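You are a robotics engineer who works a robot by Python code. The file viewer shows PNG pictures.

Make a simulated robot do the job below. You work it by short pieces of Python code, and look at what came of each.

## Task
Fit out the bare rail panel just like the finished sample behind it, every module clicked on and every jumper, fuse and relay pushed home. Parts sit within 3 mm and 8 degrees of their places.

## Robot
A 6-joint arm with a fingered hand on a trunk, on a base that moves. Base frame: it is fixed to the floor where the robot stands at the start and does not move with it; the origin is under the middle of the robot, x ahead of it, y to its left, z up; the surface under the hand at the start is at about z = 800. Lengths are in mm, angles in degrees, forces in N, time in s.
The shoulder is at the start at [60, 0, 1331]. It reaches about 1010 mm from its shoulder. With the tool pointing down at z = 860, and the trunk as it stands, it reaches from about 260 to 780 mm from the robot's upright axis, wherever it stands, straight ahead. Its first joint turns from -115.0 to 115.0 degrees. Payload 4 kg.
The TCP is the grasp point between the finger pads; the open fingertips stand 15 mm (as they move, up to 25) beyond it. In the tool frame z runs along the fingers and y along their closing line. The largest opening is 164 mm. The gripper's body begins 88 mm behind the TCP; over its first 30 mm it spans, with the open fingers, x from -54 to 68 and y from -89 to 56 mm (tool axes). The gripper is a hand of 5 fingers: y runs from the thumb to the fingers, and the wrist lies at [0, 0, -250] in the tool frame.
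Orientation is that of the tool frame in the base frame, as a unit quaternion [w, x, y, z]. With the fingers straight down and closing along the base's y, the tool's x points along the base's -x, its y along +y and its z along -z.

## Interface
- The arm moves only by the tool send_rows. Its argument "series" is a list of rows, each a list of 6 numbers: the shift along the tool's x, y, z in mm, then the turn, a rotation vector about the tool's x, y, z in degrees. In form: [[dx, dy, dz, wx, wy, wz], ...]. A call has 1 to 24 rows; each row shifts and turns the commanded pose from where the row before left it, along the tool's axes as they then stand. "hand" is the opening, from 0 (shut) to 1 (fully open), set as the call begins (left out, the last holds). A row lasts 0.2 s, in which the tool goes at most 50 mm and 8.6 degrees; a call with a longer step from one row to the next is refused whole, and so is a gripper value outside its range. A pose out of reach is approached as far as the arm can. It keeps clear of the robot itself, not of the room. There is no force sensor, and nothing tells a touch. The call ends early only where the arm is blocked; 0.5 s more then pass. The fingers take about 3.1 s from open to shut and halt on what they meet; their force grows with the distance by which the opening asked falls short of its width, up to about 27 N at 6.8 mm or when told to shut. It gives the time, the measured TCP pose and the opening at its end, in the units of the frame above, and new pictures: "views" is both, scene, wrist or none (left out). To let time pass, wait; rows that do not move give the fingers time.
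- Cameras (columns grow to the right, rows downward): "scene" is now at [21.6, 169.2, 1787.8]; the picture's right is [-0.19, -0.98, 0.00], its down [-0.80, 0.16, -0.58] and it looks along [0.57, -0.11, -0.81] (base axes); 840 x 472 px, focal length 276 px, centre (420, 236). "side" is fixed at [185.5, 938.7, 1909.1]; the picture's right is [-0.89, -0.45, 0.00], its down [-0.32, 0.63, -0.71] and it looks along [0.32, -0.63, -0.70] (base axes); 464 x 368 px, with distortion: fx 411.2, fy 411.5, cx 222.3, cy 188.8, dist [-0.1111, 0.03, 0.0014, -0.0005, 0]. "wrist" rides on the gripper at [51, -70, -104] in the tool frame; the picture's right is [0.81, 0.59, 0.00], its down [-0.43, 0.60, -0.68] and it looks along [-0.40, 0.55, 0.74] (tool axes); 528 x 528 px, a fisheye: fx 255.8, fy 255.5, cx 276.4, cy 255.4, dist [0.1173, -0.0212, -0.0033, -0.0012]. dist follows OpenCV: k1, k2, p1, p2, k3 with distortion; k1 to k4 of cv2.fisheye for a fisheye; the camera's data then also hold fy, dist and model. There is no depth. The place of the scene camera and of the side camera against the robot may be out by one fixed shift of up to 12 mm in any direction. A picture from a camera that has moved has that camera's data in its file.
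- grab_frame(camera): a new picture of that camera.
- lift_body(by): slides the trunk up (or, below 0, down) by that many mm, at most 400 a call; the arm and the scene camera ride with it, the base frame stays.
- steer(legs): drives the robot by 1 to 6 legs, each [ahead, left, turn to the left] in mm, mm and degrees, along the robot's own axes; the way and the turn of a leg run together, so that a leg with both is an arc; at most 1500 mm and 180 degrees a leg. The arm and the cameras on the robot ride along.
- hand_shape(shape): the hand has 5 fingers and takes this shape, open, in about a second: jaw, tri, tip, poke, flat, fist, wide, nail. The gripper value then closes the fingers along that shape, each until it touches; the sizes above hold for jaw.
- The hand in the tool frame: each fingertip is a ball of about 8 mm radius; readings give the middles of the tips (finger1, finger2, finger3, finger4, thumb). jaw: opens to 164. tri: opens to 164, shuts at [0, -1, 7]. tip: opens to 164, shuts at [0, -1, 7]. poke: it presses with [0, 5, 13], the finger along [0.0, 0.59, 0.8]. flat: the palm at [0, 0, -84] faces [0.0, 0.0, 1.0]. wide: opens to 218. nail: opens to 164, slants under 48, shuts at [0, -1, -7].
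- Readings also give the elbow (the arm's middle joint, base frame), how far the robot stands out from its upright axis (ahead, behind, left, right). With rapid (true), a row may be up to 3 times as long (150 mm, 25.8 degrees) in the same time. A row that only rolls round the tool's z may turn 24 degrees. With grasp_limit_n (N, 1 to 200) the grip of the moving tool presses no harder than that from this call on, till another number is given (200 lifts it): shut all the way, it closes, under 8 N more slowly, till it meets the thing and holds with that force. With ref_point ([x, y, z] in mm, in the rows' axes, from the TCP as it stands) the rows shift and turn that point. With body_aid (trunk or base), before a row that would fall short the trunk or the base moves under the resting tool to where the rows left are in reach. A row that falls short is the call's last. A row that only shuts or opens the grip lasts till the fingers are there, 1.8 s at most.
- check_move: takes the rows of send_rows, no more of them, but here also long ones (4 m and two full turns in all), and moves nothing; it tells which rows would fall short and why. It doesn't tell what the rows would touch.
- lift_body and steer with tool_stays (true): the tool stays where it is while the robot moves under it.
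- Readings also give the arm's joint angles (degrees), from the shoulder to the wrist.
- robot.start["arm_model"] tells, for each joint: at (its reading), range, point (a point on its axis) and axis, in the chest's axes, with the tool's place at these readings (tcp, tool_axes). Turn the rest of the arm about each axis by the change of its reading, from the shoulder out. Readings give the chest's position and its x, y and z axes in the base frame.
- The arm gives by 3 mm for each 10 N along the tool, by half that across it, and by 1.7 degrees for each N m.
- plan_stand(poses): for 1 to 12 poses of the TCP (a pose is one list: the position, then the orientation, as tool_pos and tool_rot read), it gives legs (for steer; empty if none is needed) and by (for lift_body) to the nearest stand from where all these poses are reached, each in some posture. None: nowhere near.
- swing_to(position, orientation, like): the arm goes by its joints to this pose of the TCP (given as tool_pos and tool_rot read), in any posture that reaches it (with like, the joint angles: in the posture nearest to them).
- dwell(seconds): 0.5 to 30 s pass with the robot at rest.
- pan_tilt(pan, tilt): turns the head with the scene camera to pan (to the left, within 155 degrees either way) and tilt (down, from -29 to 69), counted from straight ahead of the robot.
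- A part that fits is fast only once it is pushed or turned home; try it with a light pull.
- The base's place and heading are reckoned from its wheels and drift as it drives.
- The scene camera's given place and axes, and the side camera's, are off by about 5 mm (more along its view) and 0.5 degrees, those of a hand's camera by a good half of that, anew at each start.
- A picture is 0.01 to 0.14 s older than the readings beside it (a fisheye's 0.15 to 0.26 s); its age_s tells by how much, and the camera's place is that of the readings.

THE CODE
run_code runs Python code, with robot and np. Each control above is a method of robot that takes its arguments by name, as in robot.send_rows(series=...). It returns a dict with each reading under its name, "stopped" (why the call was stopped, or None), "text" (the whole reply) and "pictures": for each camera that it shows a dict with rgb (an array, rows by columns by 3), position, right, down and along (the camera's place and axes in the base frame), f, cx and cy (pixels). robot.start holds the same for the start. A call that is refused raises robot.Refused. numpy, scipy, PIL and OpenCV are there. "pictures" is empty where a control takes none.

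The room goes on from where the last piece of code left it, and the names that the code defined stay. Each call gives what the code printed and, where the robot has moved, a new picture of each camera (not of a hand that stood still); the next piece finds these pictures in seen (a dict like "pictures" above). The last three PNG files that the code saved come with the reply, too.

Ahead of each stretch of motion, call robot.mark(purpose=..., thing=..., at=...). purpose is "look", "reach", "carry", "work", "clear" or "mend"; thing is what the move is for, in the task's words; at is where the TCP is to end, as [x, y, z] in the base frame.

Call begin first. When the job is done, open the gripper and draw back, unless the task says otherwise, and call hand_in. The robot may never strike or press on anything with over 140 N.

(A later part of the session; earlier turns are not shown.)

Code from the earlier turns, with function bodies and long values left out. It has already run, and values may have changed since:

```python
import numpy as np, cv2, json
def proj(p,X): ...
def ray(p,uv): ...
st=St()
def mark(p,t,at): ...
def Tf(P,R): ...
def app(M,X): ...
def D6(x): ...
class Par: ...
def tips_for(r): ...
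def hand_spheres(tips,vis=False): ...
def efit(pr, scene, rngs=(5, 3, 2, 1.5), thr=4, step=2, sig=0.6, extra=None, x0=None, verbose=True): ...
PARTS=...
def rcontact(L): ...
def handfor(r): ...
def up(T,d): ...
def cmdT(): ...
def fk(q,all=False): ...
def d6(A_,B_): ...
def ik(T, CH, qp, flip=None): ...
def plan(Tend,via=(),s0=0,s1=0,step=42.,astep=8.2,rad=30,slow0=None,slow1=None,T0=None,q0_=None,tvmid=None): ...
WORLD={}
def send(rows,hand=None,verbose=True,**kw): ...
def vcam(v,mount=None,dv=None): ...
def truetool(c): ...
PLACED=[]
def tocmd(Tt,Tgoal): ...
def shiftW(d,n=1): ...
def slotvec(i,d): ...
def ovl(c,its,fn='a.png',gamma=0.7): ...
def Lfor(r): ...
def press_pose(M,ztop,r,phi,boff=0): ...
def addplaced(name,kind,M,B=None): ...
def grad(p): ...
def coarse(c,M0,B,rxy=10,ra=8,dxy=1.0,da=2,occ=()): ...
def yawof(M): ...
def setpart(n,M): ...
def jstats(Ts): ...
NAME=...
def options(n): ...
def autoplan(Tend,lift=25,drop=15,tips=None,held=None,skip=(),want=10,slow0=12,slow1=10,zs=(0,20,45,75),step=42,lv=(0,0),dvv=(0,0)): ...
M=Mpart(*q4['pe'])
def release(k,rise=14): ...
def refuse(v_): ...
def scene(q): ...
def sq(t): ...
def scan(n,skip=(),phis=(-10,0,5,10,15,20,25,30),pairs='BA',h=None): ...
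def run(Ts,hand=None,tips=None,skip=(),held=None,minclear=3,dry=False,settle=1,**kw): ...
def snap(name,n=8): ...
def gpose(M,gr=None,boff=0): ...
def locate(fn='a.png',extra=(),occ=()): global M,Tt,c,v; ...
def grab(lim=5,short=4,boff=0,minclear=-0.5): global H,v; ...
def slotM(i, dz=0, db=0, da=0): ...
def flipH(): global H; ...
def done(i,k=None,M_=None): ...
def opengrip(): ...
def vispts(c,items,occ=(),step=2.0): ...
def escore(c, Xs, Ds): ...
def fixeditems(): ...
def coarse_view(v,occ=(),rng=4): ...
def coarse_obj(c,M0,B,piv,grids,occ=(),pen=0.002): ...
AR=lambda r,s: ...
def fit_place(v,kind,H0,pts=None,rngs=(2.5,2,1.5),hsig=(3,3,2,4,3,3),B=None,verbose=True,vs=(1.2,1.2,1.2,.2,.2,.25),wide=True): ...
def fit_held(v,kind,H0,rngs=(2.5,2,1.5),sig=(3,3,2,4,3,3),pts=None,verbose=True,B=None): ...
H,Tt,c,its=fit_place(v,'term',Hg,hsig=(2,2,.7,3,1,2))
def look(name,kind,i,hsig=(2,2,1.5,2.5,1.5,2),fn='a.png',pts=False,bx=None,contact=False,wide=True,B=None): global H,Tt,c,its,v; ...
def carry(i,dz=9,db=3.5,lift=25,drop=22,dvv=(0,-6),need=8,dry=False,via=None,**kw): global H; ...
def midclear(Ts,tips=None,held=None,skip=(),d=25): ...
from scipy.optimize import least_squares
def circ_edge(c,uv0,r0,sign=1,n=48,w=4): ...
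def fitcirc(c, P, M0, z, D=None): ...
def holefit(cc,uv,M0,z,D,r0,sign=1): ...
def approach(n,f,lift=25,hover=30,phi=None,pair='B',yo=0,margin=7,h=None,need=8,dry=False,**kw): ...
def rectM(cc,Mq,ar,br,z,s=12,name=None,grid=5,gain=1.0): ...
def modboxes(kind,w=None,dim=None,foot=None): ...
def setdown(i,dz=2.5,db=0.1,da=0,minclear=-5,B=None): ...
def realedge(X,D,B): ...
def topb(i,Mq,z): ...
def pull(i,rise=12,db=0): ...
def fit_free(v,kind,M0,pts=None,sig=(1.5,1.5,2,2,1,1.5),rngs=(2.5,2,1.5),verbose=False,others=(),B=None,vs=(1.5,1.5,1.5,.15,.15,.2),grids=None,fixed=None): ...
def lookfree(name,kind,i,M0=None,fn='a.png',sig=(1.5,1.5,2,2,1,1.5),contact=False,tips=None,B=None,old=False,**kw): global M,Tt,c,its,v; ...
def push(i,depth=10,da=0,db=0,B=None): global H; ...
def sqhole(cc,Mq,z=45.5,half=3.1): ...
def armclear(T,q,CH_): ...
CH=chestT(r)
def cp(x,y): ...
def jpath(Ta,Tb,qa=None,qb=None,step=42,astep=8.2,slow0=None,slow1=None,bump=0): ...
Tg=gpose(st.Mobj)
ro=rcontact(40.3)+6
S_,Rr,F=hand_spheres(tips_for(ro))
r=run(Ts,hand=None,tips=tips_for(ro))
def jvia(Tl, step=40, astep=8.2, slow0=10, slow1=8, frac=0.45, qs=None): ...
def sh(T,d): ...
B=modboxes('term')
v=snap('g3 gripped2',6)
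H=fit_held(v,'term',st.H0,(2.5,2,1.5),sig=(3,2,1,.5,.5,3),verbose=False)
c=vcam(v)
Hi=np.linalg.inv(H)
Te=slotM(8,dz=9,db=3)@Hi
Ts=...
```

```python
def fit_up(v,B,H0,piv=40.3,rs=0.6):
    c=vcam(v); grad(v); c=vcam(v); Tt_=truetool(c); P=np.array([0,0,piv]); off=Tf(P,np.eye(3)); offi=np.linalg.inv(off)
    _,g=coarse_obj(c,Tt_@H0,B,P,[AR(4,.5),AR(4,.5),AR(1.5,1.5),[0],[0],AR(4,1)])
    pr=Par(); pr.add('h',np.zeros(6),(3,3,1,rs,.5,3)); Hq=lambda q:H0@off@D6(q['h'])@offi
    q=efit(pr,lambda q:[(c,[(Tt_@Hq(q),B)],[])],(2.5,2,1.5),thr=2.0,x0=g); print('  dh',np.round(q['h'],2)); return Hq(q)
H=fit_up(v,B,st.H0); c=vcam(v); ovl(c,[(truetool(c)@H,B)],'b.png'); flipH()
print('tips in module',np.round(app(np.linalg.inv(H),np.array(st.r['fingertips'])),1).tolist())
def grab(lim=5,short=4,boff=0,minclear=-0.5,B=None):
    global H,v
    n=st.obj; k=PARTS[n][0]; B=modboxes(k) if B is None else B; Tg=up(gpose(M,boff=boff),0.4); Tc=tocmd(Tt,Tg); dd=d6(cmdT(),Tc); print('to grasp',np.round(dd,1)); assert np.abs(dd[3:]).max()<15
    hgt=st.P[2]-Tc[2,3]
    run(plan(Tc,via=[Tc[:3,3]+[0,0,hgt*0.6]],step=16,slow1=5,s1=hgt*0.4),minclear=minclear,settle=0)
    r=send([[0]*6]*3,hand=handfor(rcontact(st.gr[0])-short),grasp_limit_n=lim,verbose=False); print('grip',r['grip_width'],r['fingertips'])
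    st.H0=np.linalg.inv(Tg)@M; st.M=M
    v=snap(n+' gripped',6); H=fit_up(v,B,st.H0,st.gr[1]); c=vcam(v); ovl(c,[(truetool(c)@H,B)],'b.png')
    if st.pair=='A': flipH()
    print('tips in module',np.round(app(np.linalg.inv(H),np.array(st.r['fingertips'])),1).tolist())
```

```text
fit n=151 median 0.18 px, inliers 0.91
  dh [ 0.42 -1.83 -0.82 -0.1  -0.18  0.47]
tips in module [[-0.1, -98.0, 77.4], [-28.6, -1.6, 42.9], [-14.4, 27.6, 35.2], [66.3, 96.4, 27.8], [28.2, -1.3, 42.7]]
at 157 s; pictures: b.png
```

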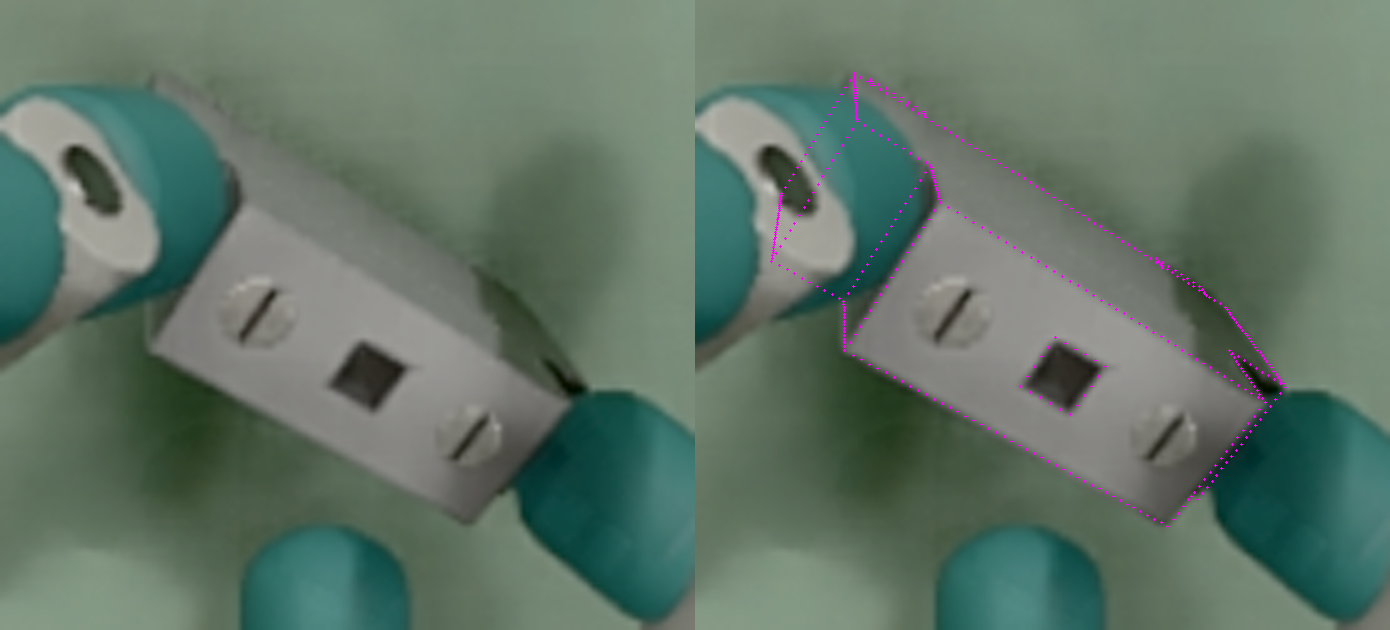

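```python
Hi=np.linalg.inv(H); Te=slotM(8,dz=9.5,db=3.5)@Hi; T1=up(cmdT(),-1.2)
Ts=jvia([T1,sh(T1,[15,0,62]),sh(Te,[25,-15,85]),Te]); mc=midclear(Ts,held=(H,B)); print(mc[:2]); assert mc[0][0]>12
mark('carry','grey terminal',(slotM(8)@Hi)[:3,3])
r=run([T1,T1]+Ts,held=(H,B),minclear=-3); print(r['fingertips'],r['joint angles'])
look('g3 over','term',8,hsig=(2,2,1.2,3,1,2))
```

```text
[(18.1, 'pe', 'held', '91/139'), (21.8, 'w2', 'held', '114/139')]
23 rows; jmargin [54, 72, 7, 133, 62, 57] maxstep [5, 6, 3, 4, 3, 7] min|q6| 0 end [58, 66, 114, 31, 14, -71] | clear [(0.0, 'table', 'held', '1/69'), (3.7, 'g1', 'held', '69/69'), (4.7, 'panel', 'held', '69/69')]
t 162.3 cmd [472.   89.8 865.4] err [ 0.8 -2.1 -1.5] rot [-0.13 -0.1   0.26] grip 39.6 chest z 1399.6
[[105.6, -34.7, -4.9], [15.8, 23.0, 7.0], [-13.7, 19.6, 5.1], [-101.0, -33.6, -0.7], [-0.5, -27.3, 6.2]] [58.6, 65.2, 0.0, 114.7, 31.2, 14.1, -71.5]
fit n=1349 median 0.30 px, inliers 0.85
  dv [-1.43 -1.64 -0.43 -0.05 -0.05 -0.14] dh [-1.78  1.01 -2.05 -2.86 -0.61 -0.09] coarse [-2.   1.  -1.5 -2.   0.   0. ]
module vs slot [ 0.27  4.31  7.65 -2.64 -0.5   0.29]  tool true-cmd [-1.67 -1.63  0.18] reading-cmd [ 0.8 -2.1 -1.5]
tips in module [[2.2, -100.8, 74.5], [-24.5, -1.7, 42.9], [-12.0, 25.1, 39.4], [65.9, 91.0, 31.5], [28.4, -1.9, 43.3]]
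at 162 s; pictures: scene, wrist, side, a.png
```

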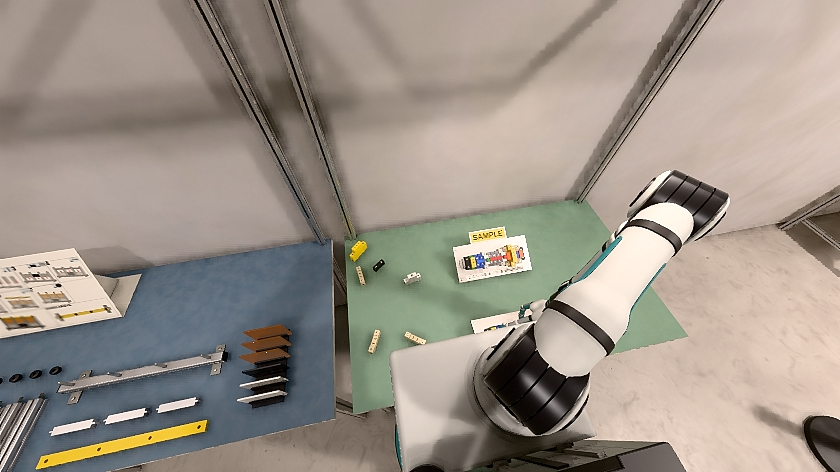

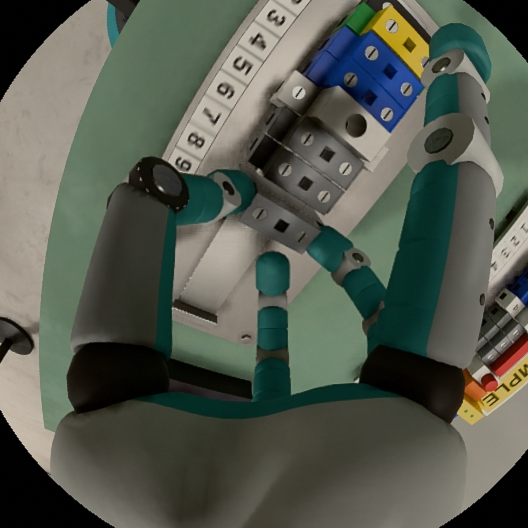

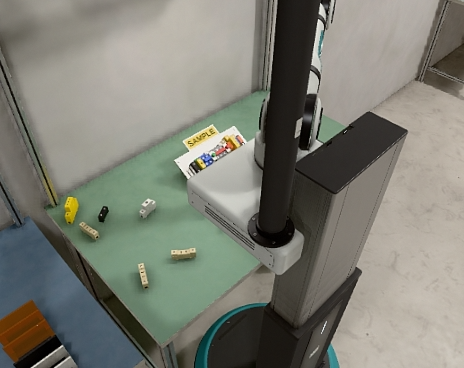

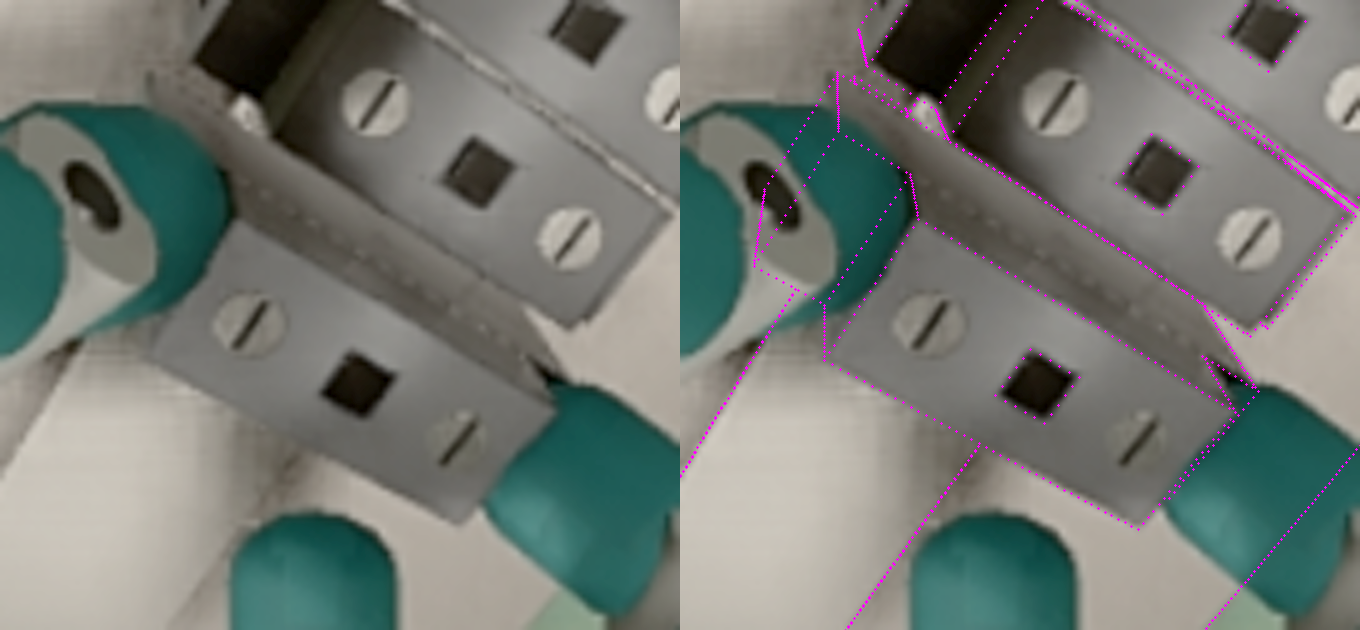

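```python
setdown(8,db=0.5)
look('g3 set','term',8,hsig=(1,1,1,2,1,1.5)); print('top',np.round(topb(8,Tt@H,45.5)-[0,0,45.5],2)); print({i:sqhole(c,slotM(i)).tolist() for i in(6,7)})
```

```text
5 rows; jmargin [54, 83, 30, 122, 69, 91] maxstep [1, 0, 1, 5, 3, 4] min|q6| 10 end [57, 66, 116, 42, 10, -81] | clear [(0.0, 'g1', 'held', '5/15'), (0.0, 'panel', 'held', '10/15'), (12.1, 'table', 'held', '15/15')]
t 163.6 cmd [471.8  95.8 860.6] err [-0.9 -1.3  1.8] rot [ 0.48 -0.02  0.25] grip 39.9 chest z 1399.7
fit n=1255 median 0.28 px, inliers 0.86
  dv [-1.51 -1.65 -0.25  0.01  0.07 -0.1 ] dh [ 0.58 -0.13  0.93  0.65 -0.56 -0.1 ] coarse [1.  0.  1.5 0.  0.  0. ]
module vs slot [ 1.74  0.29  4.78  0.06 -0.66 -0.21]  tool true-cmd [-2.39 -1.58  1.43] reading-cmd [-0.9 -1.3  1.8]
tips in module [[2.1, -100.3, 74.7], [-23.6, -1.9, 43.3], [-12.6, 26.5, 37.2], [65.1, 91.1, 28.9], [27.8, -1.7, 42.1]]
top [1.21 0.24 4.78]
{6: [-0.0, 0.16, 6.19, 6.13], 7: [0.13, 0.66, 6.23, 6.17]}
at 164 s; pictures: scene, wrist, side, a.png
```

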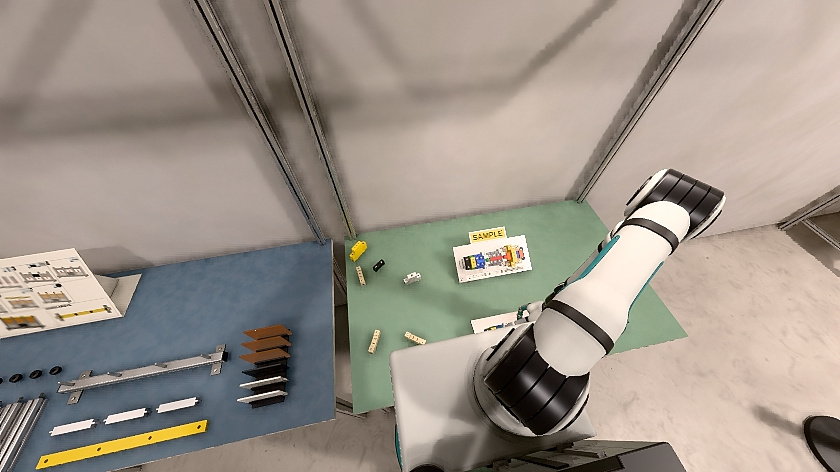

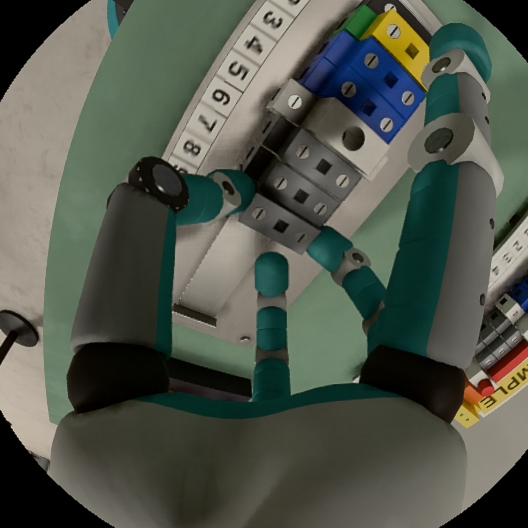

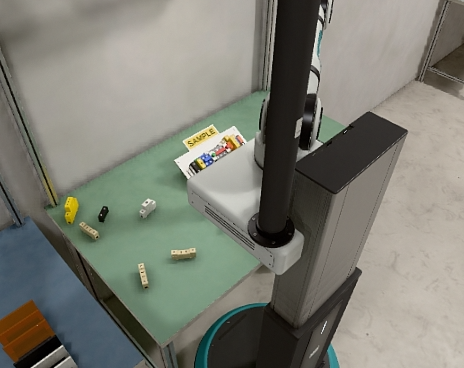

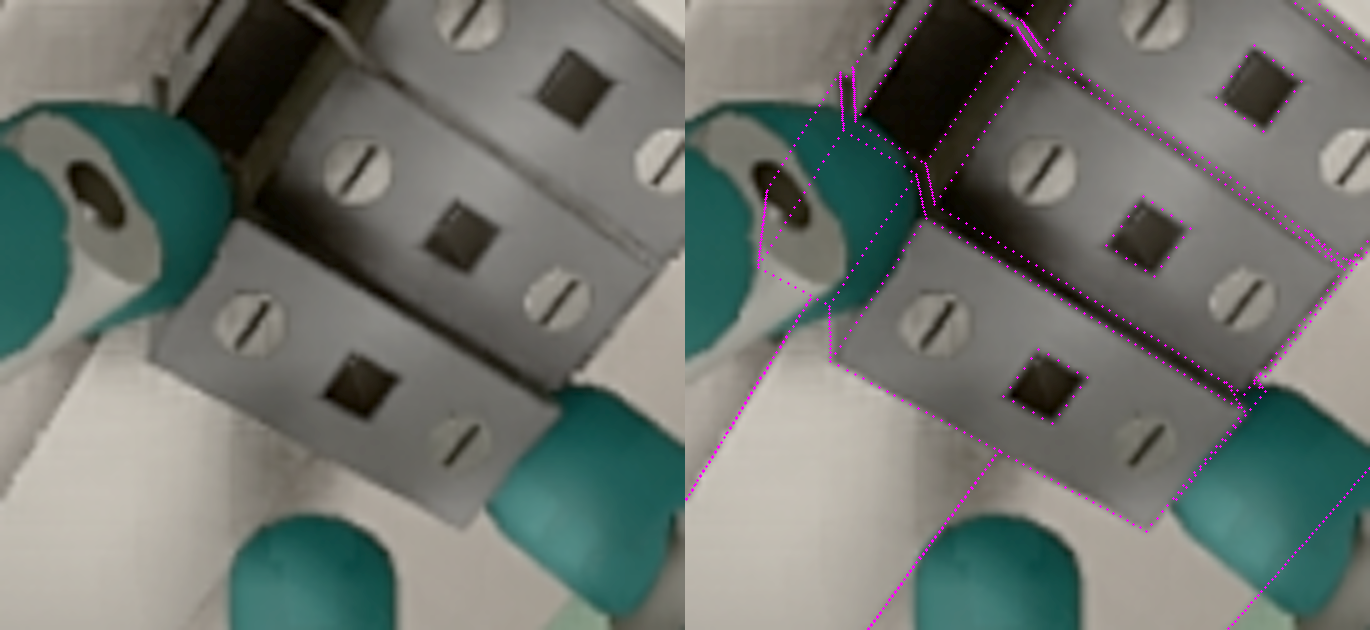

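```python
def push(i,depth=10,da=0,db=0,B=None):
    global H
    k=PARTS[st.obj][0]; zt=modboxes(k)[-1][1,2]; tb=topb(i,Tt@H,zt)
    mark('work',NAME[st.obj[0]],st.P+[0,0,-depth]); n=max(2,int(np.ceil(depth/2.8))); T0=cmdT(); e=slotvec(i,[da,db,0])
    Ts=([sh(T0,e)] if abs(da)>0.8 else [])+[sh(T0,e+[0,0,-depth*(j+1)/n]) for j in range(n)]
    r=run(Ts,minclear=-12); print(r['fingertips'])
    lookfree(st.obj+' press',k,i,slotM(i,db=tb[1]+db+0.5),contact=True,sig=(.7,1.5,2.5,1,.8,.8),fn='b.png',B=B); H=np.linalg.inv(Tt)@M; print('top',np.round(topb(i,M,zt)-[0,0,zt],2))
push(8,12,da=-1.9,db=0.1); print({i:sqhole(c,slotM(i)).tolist() for i in(6,7,8)})
```

```text
6 rows; jmargin [55, 84, 31, 120, 71, 89] maxstep [1, 0, 0, 1, 0, 1] min|q6| 9 end [57, 68, 115, 44, 9, -83] | clear [(-2.3, 'g1', 'th', '18/18'), (11.5, 'pe', 'f1', '18/18'), (12.2, 'b1', 'f1', '18/18')]
t 165.1 cmd [473.7  95.7 848.6] err [-0.9 -1.   6.2] rot [0.08 0.22 0.27] grip 41.6 chest z 1400.6
[[101.5, -32.5, -1.1], [16.0, 23.4, 5.5], [-13.5, 17.7, 4.7], [-94.2, -29.6, 3.8], [-0.2, -27.4, 4.9]]
fit n=1281 median 0.27 px, inliers 0.87
module vs slot [0.22 0.71 0.36 1.3  0.18 0.22] true-cmd [-3.04 -1.3   6.29] dv [-1.16 -1.5   0.17 -0.13  0.11 -0.19]
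tips in slot [[0.8, -96.7, 67.1], [-25.5, -1.3, 41.0], [-10.8, 24.6, 36.4], [59.4, 85.2, 24.4], [27.8, -1.7, 41.3]]
top [ 0.37 -0.32  0.35]
{6: [0.12, 0.4, 6.34, 5.99], 7: [0.2, 0.73, 6.18, 6.09], 8: [0.22, 0.08, 6.12, 6.11]}
at 165 s; pictures: scene, wrist, side, b.png
```

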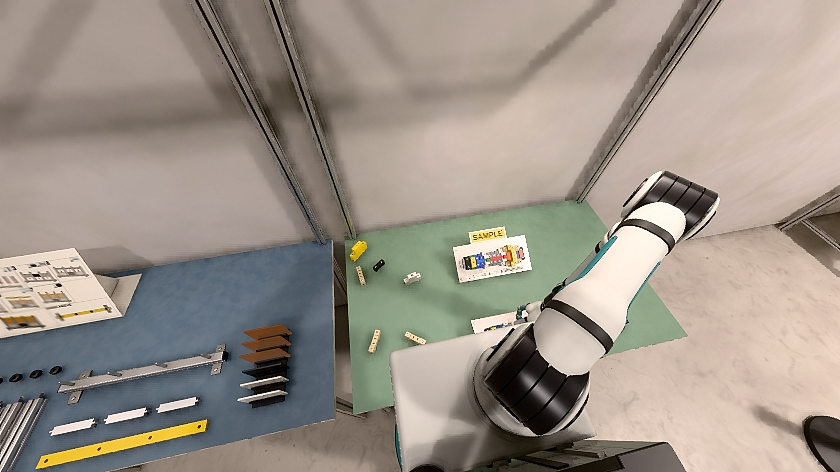

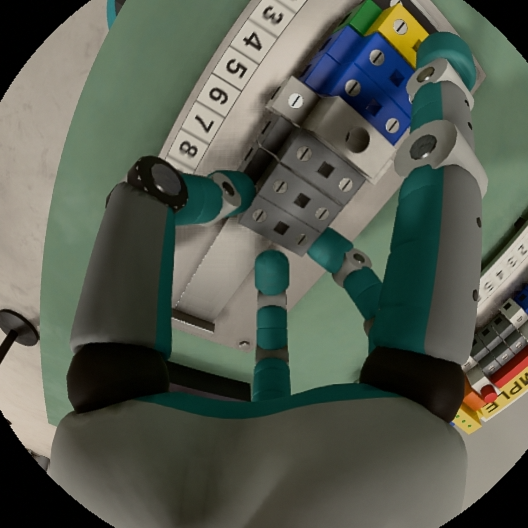

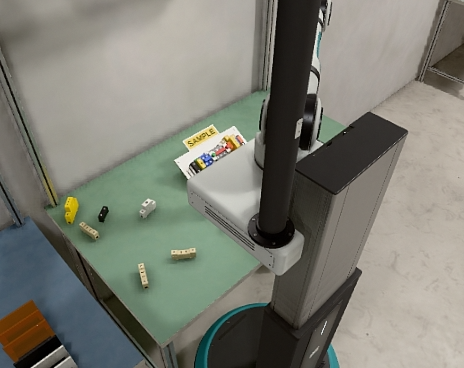

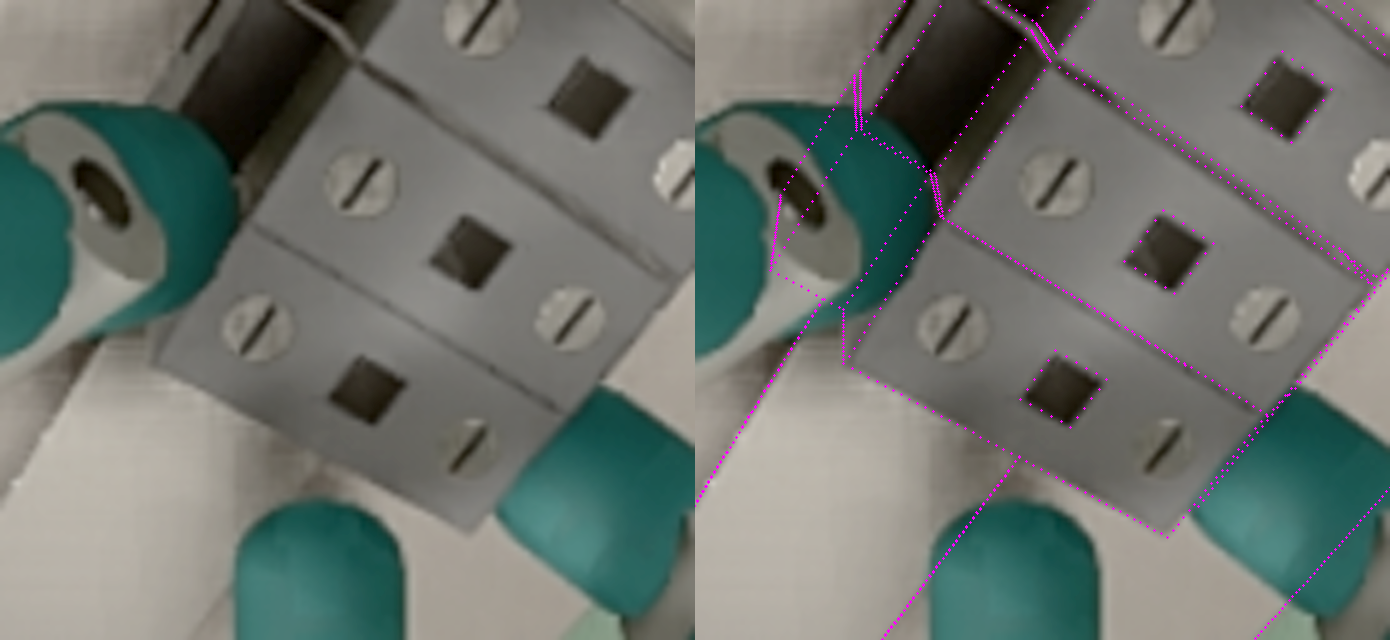

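```python
pull(8,11.5,db=0.1); print({i:sqhole(c,slotM(i)).tolist() for i in(6,7,8)}); scan('w1',phis=(14,))
```

```text
3 rows; jmargin [55, 84, 31, 121, 71, 90] maxstep [0, 1, 0, 2, 0, 2] min|q6| 10 end [57, 66, 116, 42, 10, -81] | clear [(-0.9, 'g1', 'th', '1/9'), (8.4, 'pe', 'f1', '1/9'), (8.6, 'b1', 'f1', '1/9')]
t 166.1 cmd [473.7  95.6 860.1] err [-1.6 -1.  -1.7] rot [-0.09  0.07  0.2 ] grip 39.1 chest z 1398.4
fit n=1229 median 0.27 px, inliers 0.89
module vs slot [0.23 0.02 0.89 0.59 0.44 0.24] true-cmd [-3.19 -1.56 -1.86] dv [-0.34 -1.36  0.87 -0.05  0.15 -0.2 ]
tips in slot [[0.9, -96.4, 70.2], [-25.4, -1.3, 43.0], [-10.7, 25.0, 39.8], [59.7, 84.4, 29.5], [28.0, -1.2, 43.9]]
top [ 0.58 -0.45  0.89]
{6: [0.13, 0.34, 6.26, 6.09], 7: [0.25, 0.7, 6.18, 6.06], 8: [0.22, 0.13, 6.18, 6.07]}
w1 B 0 14 [-13, 79, 75, 0, 40, 72] (12.8, 'k2', 'f1') (14.2, 'table', 'f1')
w1 B 180 14 [-12, 70, 104, 179, 8, 72] (23.9, 'table', 'f2') (14.2, 'table', 'f1')
w1 A 0 14 [-12, 70, 104, 179, 8, -72] (23.9, 'table', 'f3') (14.2, 'table', 'f4')
w1 A 180 14 [-13, 79, 75, 0, 40, -72] (23.9, 'table', 'f3') (14.2, 'table', 'f4')
at 166 s; pictures: scene, wrist, side, a.png
```

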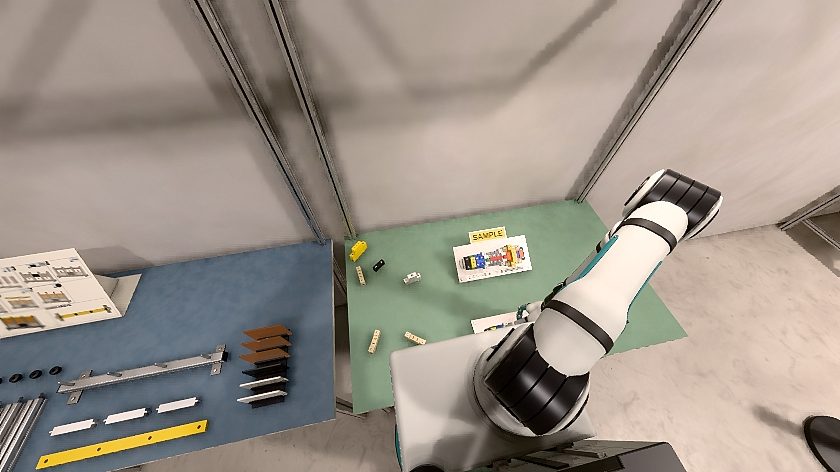

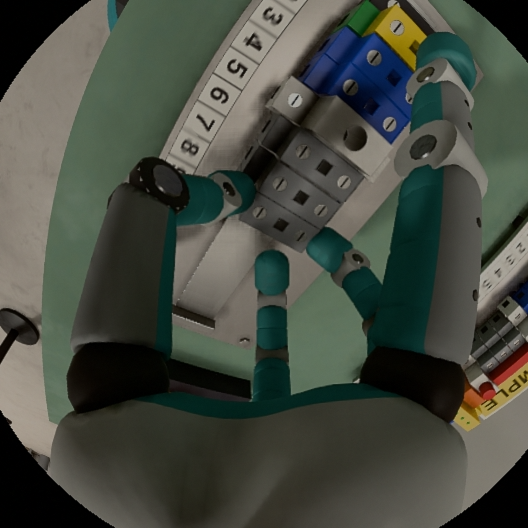

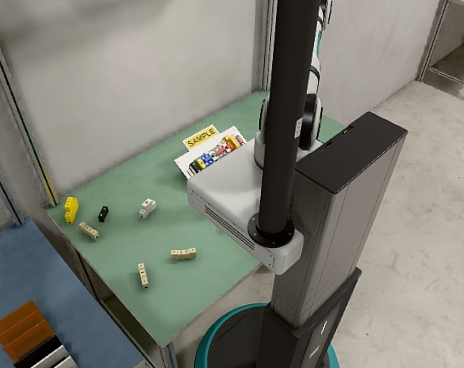

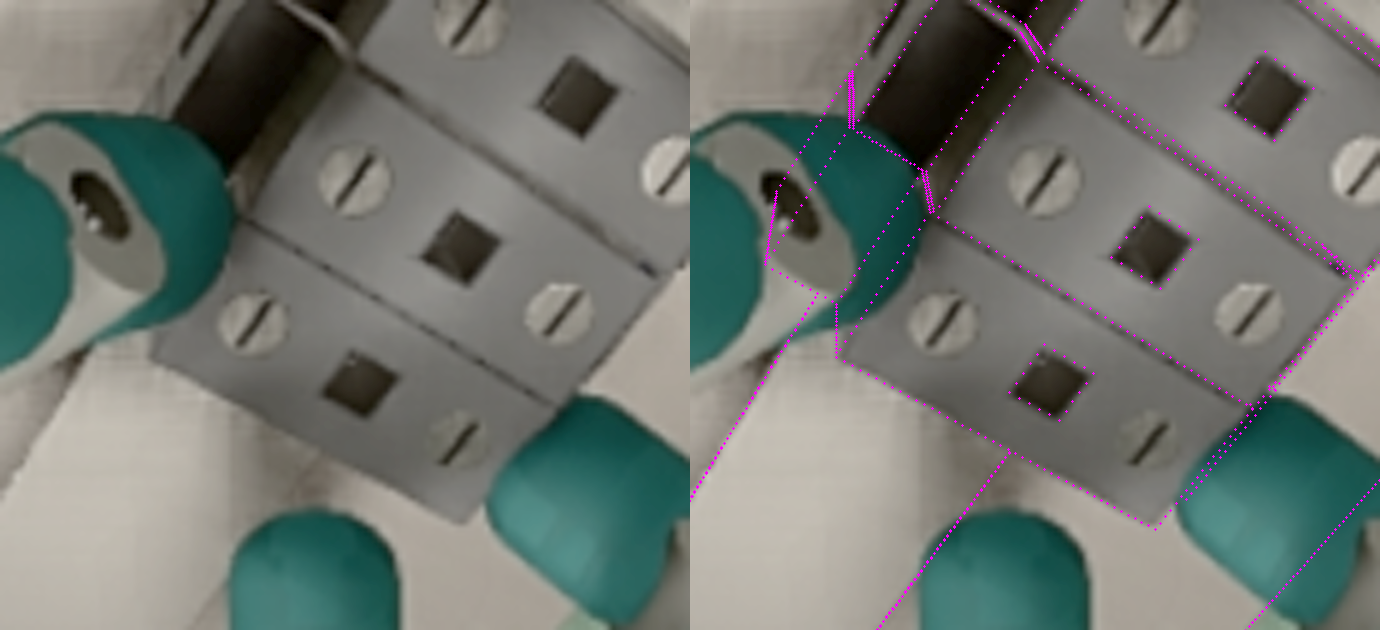

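```python
addplaced('g3','term',slotM(8,db=0.05))
for p in PLACED:
    if p[0] in('g1','g2'): p[2]=slotM(7,db=0.65) if p[0]=='g1' else slotM(6,db=0.22); WORLD[p[0]]=(p[2],p[3])
r=opengrip()
approach('w1',180,lift=24,hover=34,phi=14,pair='A',margin=6,lv=(4,0),want=15,zs=(0,20,35,50,70))
locate()
```

```text
plan (50, 0, 0, 1) mid clearance 24.7
mid [(24.7, 'sample', 'f4', '64/97'), (44.9, 'w2', 'th', '1/97')]
16 rows; jmargin [55, 71, 21, 125, 40, 95] maxstep [7, 5, 8, 7, 5, 6] min|q6| 9 end [-13, 74, 79, 0, 41, -72] | clear [(4.3, 'g3', 'th', '1/48'), (4.6, 'g1', 'th', '1/48'), (16.5, 'g2', 'th', '1/48')]
t 172.8 cmd [771.5 459.4 879. ] err [-0.8  0.6  0.1] rot [-0.14  0.19  0.21] grip 51.0 chest z 1400.1
vs cmd: reading [ 0.88  0.53  0.04  0.2   0.16 -0.19] cam [ 2.52 -0.33  0.69  0.03  0.01 -0.12]
fit n=165 median 0.14 px, inliers 0.97
vs expected [0.2  1.26 0.34 0.   0.   0.24] z 0.34
at 173 s; pictures: scene, wrist, side, a.png
```

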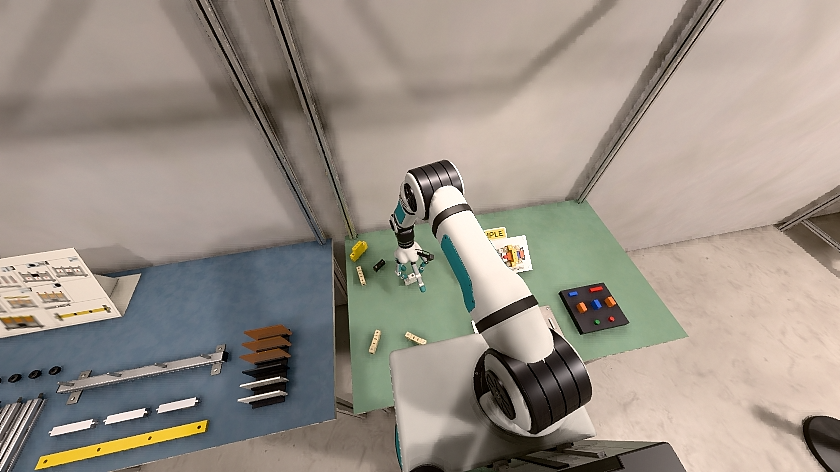

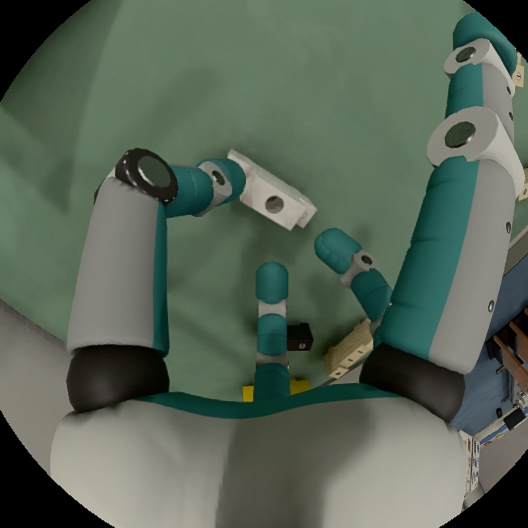

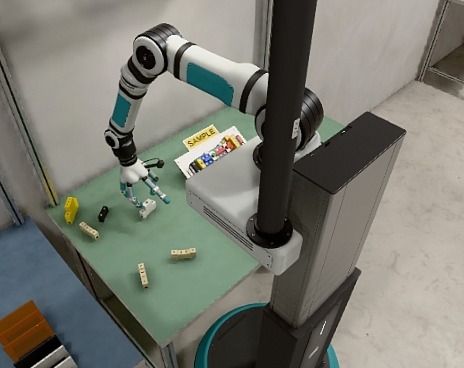

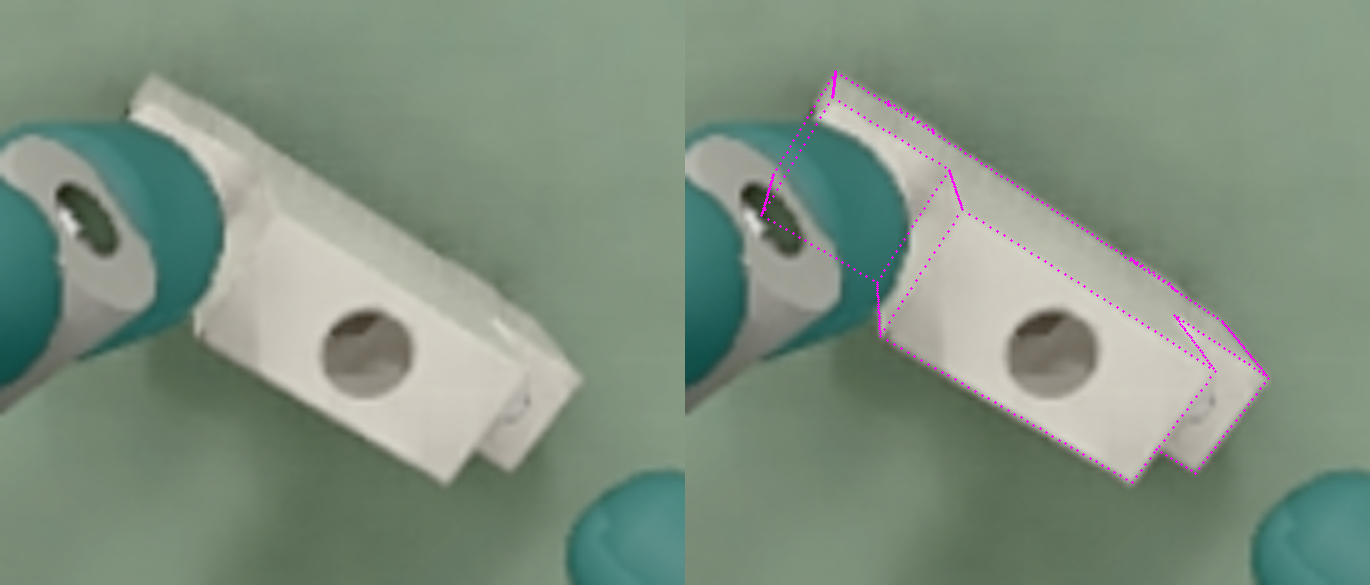

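```python
grab(lim=5,boff=-0.6)
carry(9,want=14,zs=(20,45,75),dz=9.5,db=3.0,lift=30,drop=18,dvv=(6,-6),dry=True)
```

```text
to grasp [-8.   2.5 32.2 -0.  -0.1 -0.1]
3 rows; jmargin [99, 76, 69, 164, 40, 100] maxstep [0, 3, 3, 0, 0, 0] min|q6| 40 end [-13, 79, 75, 0, 40, -72] | clear [(1.7, 'w1', 'th', '9/9'), (23.9, 'table', 'f3', '9/9'), (66.9, 'k2', 'f3', '9/9')]
t 173.9 cmd [771.8 459.4 845.7] err [-0.8  1.3 -0.5] rot [-0.2   0.28  0.12] grip 51.0 chest z 1400.1
grip 37.7 [[103.5, -33.7, -1.9], [15.3, 20.9, 6.2], [-12.5, 19.7, 4.9], [-102.7, -32.7, -0.5], [-0.5, -25.3, 5.7]]
fit n=186 median 0.13 px, inliers 0.95
  dh [ 1.49 -1.23 -0.11  0.14  0.49  0.3 ]
tips in module [[1.3, -96.0, 73.0], [-23.1, -0.0, 41.2], [-13.3, 25.5, 36.1], [64.7, 94.0, 24.0], [25.7, 0.6, 41.1]]
plan (75, 0, 0, 1) mid clearance 23.8
mid [(27.3, 'sample', 'f4', '38/115'), (28.9, 'g3', 'held', '115/115')]
20 rows; jmargin [52, 69, 22, 136, 41, 100] maxstep [6, 6, 7, 4, 4, 4] min|q6| 13 end [60, 66, 112, 28, 15, -70] | clear [(3.6, 'g3', 'held', '60/60'), (4.7, 'panel', 'held', '60/60'), (4.7, 'table', 'held', '1/60')]
at 175 s; pictures: scene, wrist, side, b.png
```

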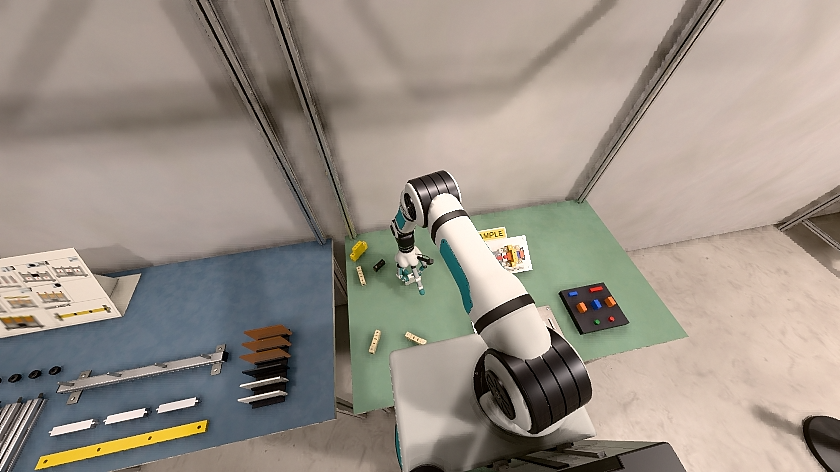

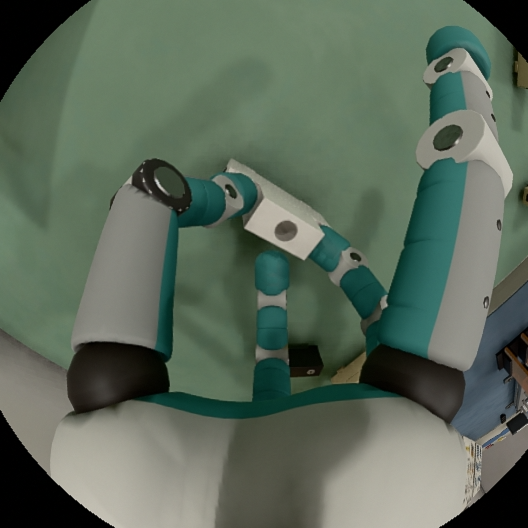

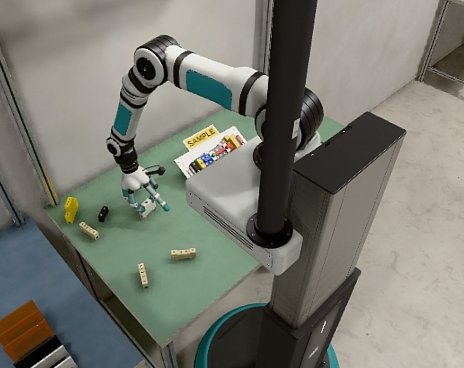

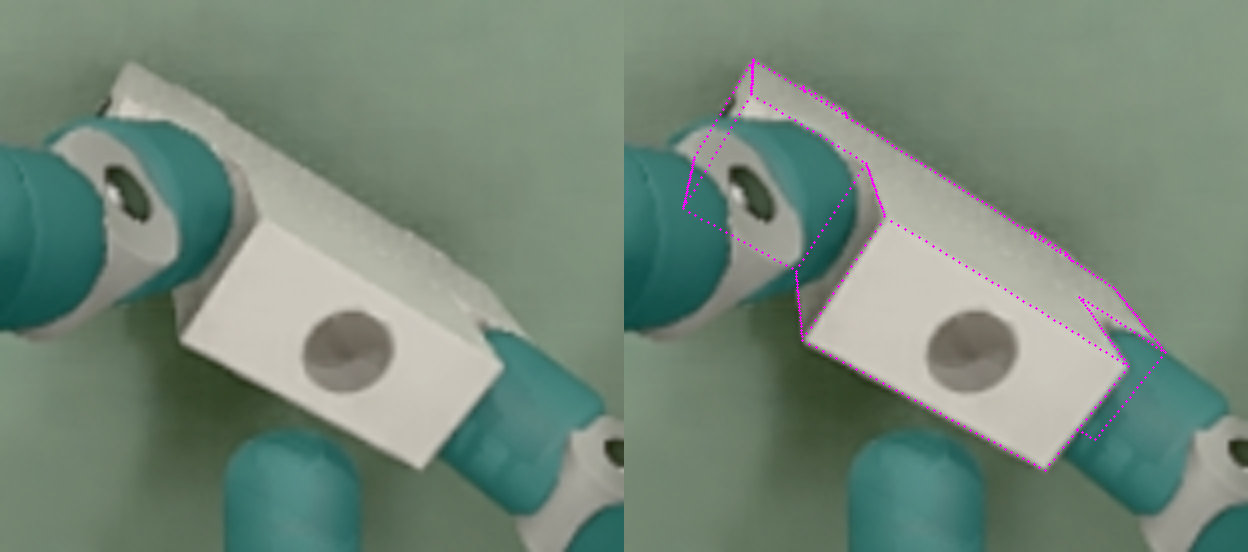

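```python
carry(9,want=14,zs=(60,75),dz=9.5,db=3.0,lift=30,drop=18,dvv=(6,-6))
look('w1 over','fuse',9,hsig=(2,2,1,3,1,2))
def wtop(i,cc=None,Mq=None):
    cc=c if cc is None else cc; Mq=Tt@H if Mq is None else Mq; X=app(Mq,[0,0,53.]); uv=proj(cc,X[None])[0]; r0=np.linalg.norm(proj(cc,app(Mq,[0,5.5,53.])[None])[0]-uv)*0.95
    s,e=holefit(cc,uv,slotM(i),53,11.03,r0); return np.round(s-[0,0,53],2),round(float(e),3)
print('top',np.round(topb(9,Tt@H,53)-[0,0,53],2),'hole',wtop(9))
```

```text
plan (60, 0, 0, 1) mid clearance 16.2
mid [(16.7, 'sample', 'f4', '38/112'), (19.1, 'g3', 'held', '112/112')]
19 rows; jmargin [52, 71, 24, 136, 41, 99] maxstep [6, 6, 8, 4, 4, 4] min|q6| 12 end [60, 66, 112, 28, 15, -70] | clear [(3.6, 'g3', 'held', '57/57'), (4.7, 'panel', 'held', '57/57'), (4.8, 'table', 'held', '1/57')]
t 180.2 cmd [470.8  71.7 864.8] err [ 0.  -1.   1.1] rot [-0.04  0.21  0.31] grip 36.8 chest z 1400.5
[[102.5, -33.0, -2.1], [15.3, 20.9, 6.2], [-12.5, 19.7, 4.9], [-102.7, -32.7, -0.5], [-0.5, -25.3, 5.7]]
fit n=1375 median 0.26 px, inliers 0.86
  dv [-2.96 -2.29 -0.45  0.1   0.15 -0.2 ] dh [ 0.    0.33 -0.75 -0.82  0.44 -0.4 ] coarse [ 0.  0.  0. -2.  0.  0.]
module vs slot [ 3.09  5.04  9.39 -0.93  0.21  0.06]  tool true-cmd [-3.15 -2.37  0.63] reading-cmd [ 0.  -1.   1.1]
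tips in module [[1.4, -95.6, 72.3], [-23.1, -0.5, 41.8], [-13.4, 25.2, 37.1], [64.1, 94.3, 26.6], [25.7, 0.4, 42.0]]
top [3.28 5.9  9.39] hole (array([ 50.25, -20.52, 118.36]), 0.0)
at 180 s; pictures: scene, wrist, side, a.png
```

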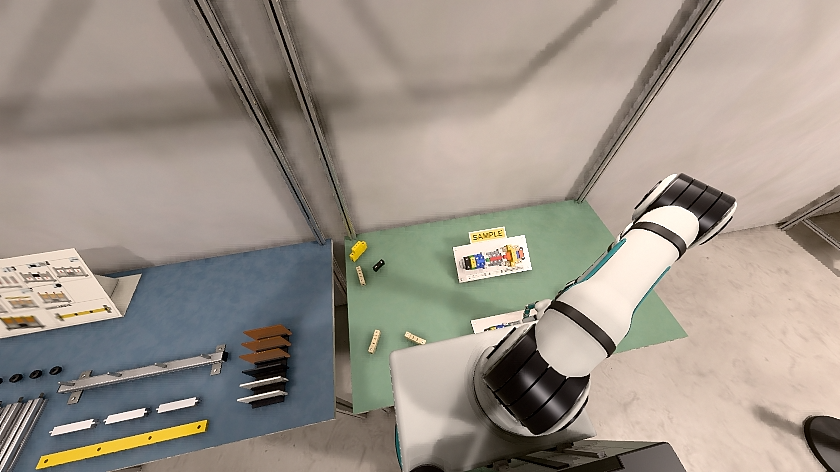

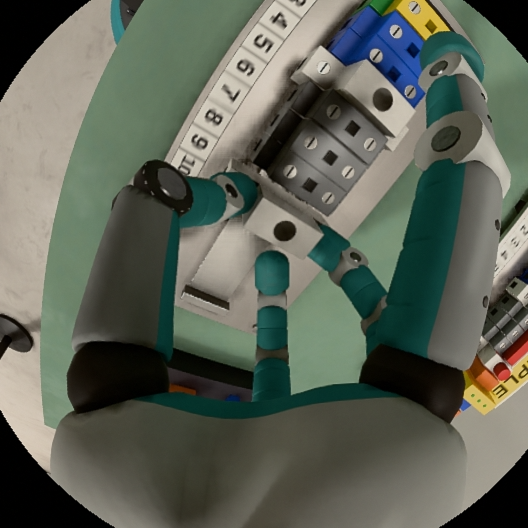

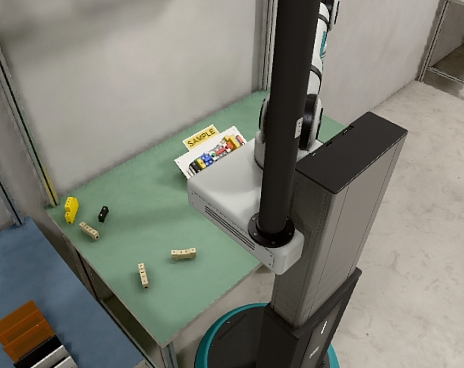

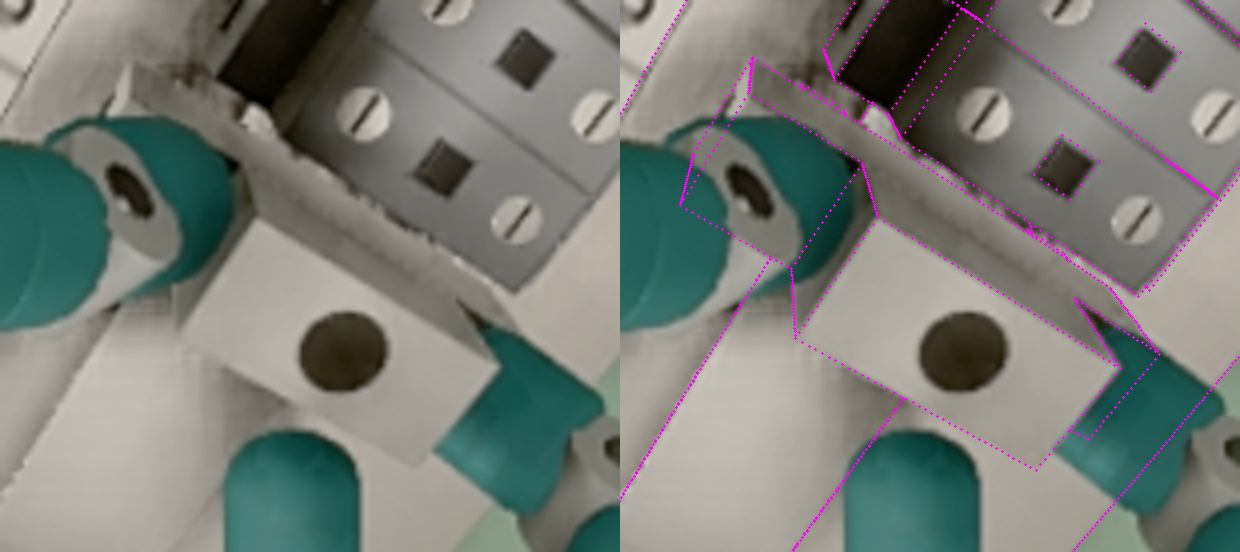

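```python
def fitcirc(c,P,M0,z,D=None):
    Mi=np.linalg.inv(M0); o=app(Mi,c['position']); dd=np.array([Mi[:3,:3]@ray(c,p) for p in P])
    X0=(o+dd*((z-o[2])/dd[:,2])[:,None]).mean(0)
    def res(x):
        zz=x[2] if D else z; X=o+dd*((zz-o[2])/dd[:,2])[:,None]; return np.hypot(X[:,0]-x[0],X[:,1]-x[1])-((D/2) if D else x[2])
    s=least_squares(res,[X0[0],X0[1],z if D else 5],loss='soft_l1',f_scale=0.1); return s.x,np.median(np.abs(s.fun))
print(wtop(9))
setdown(9,db=0.3)
look('w1 set','fuse',9,hsig=(1,1,1,2,1,1.5)); print('top',np.round(topb(9,Tt@H,53)-[0,0,53],2),'hole',wtop(9))
```

```text
(array([2.96, 6.07, 8.58]), 0.036)
5 rows; jmargin [52, 84, 34, 133, 67, 101] maxstep [1, 1, 0, 2, 1, 1] min|q6| 14 end [59, 67, 113, 31, 14, -71] | clear [(-0.8, 'g3', 'th', '12/15'), (0.0, 'panel', 'held', '9/15'), (11.6, 'table', 'held', '15/15')]
t 181.9 cmd [474.1  77.2 858.1] err [-0.7 -0.8  2.2] rot [0.23 0.16 0.33] grip 35.8 chest z 1399.3
fit n=1273 median 0.30 px, inliers 0.87
  dv [-1.36 -1.85 -0.99 -0.    0.15 -0.3 ] dh [ 0.58  0.48  0.5   2.13 -0.03 -0.52] coarse [1.  0.  1.5 2.  0.  0. ]
module vs slot [-0.12  1.14  4.81  1.97  0.15 -0.41]  tool true-cmd [-2.61 -1.32  2.39] reading-cmd [-0.7 -0.8  2.2]
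tips in module [[1.0, -92.1, 72.7], [-23.7, -1.2, 41.3], [-11.1, 24.0, 36.0], [64.0, 94.2, 25.0], [25.1, 0.2, 41.5]]
top [ 0.01 -0.68  4.78] hole (array([-0.07, -0.62,  4.64]), 0.047)
at 182 s; pictures: scene, wrist, side, a.png
```

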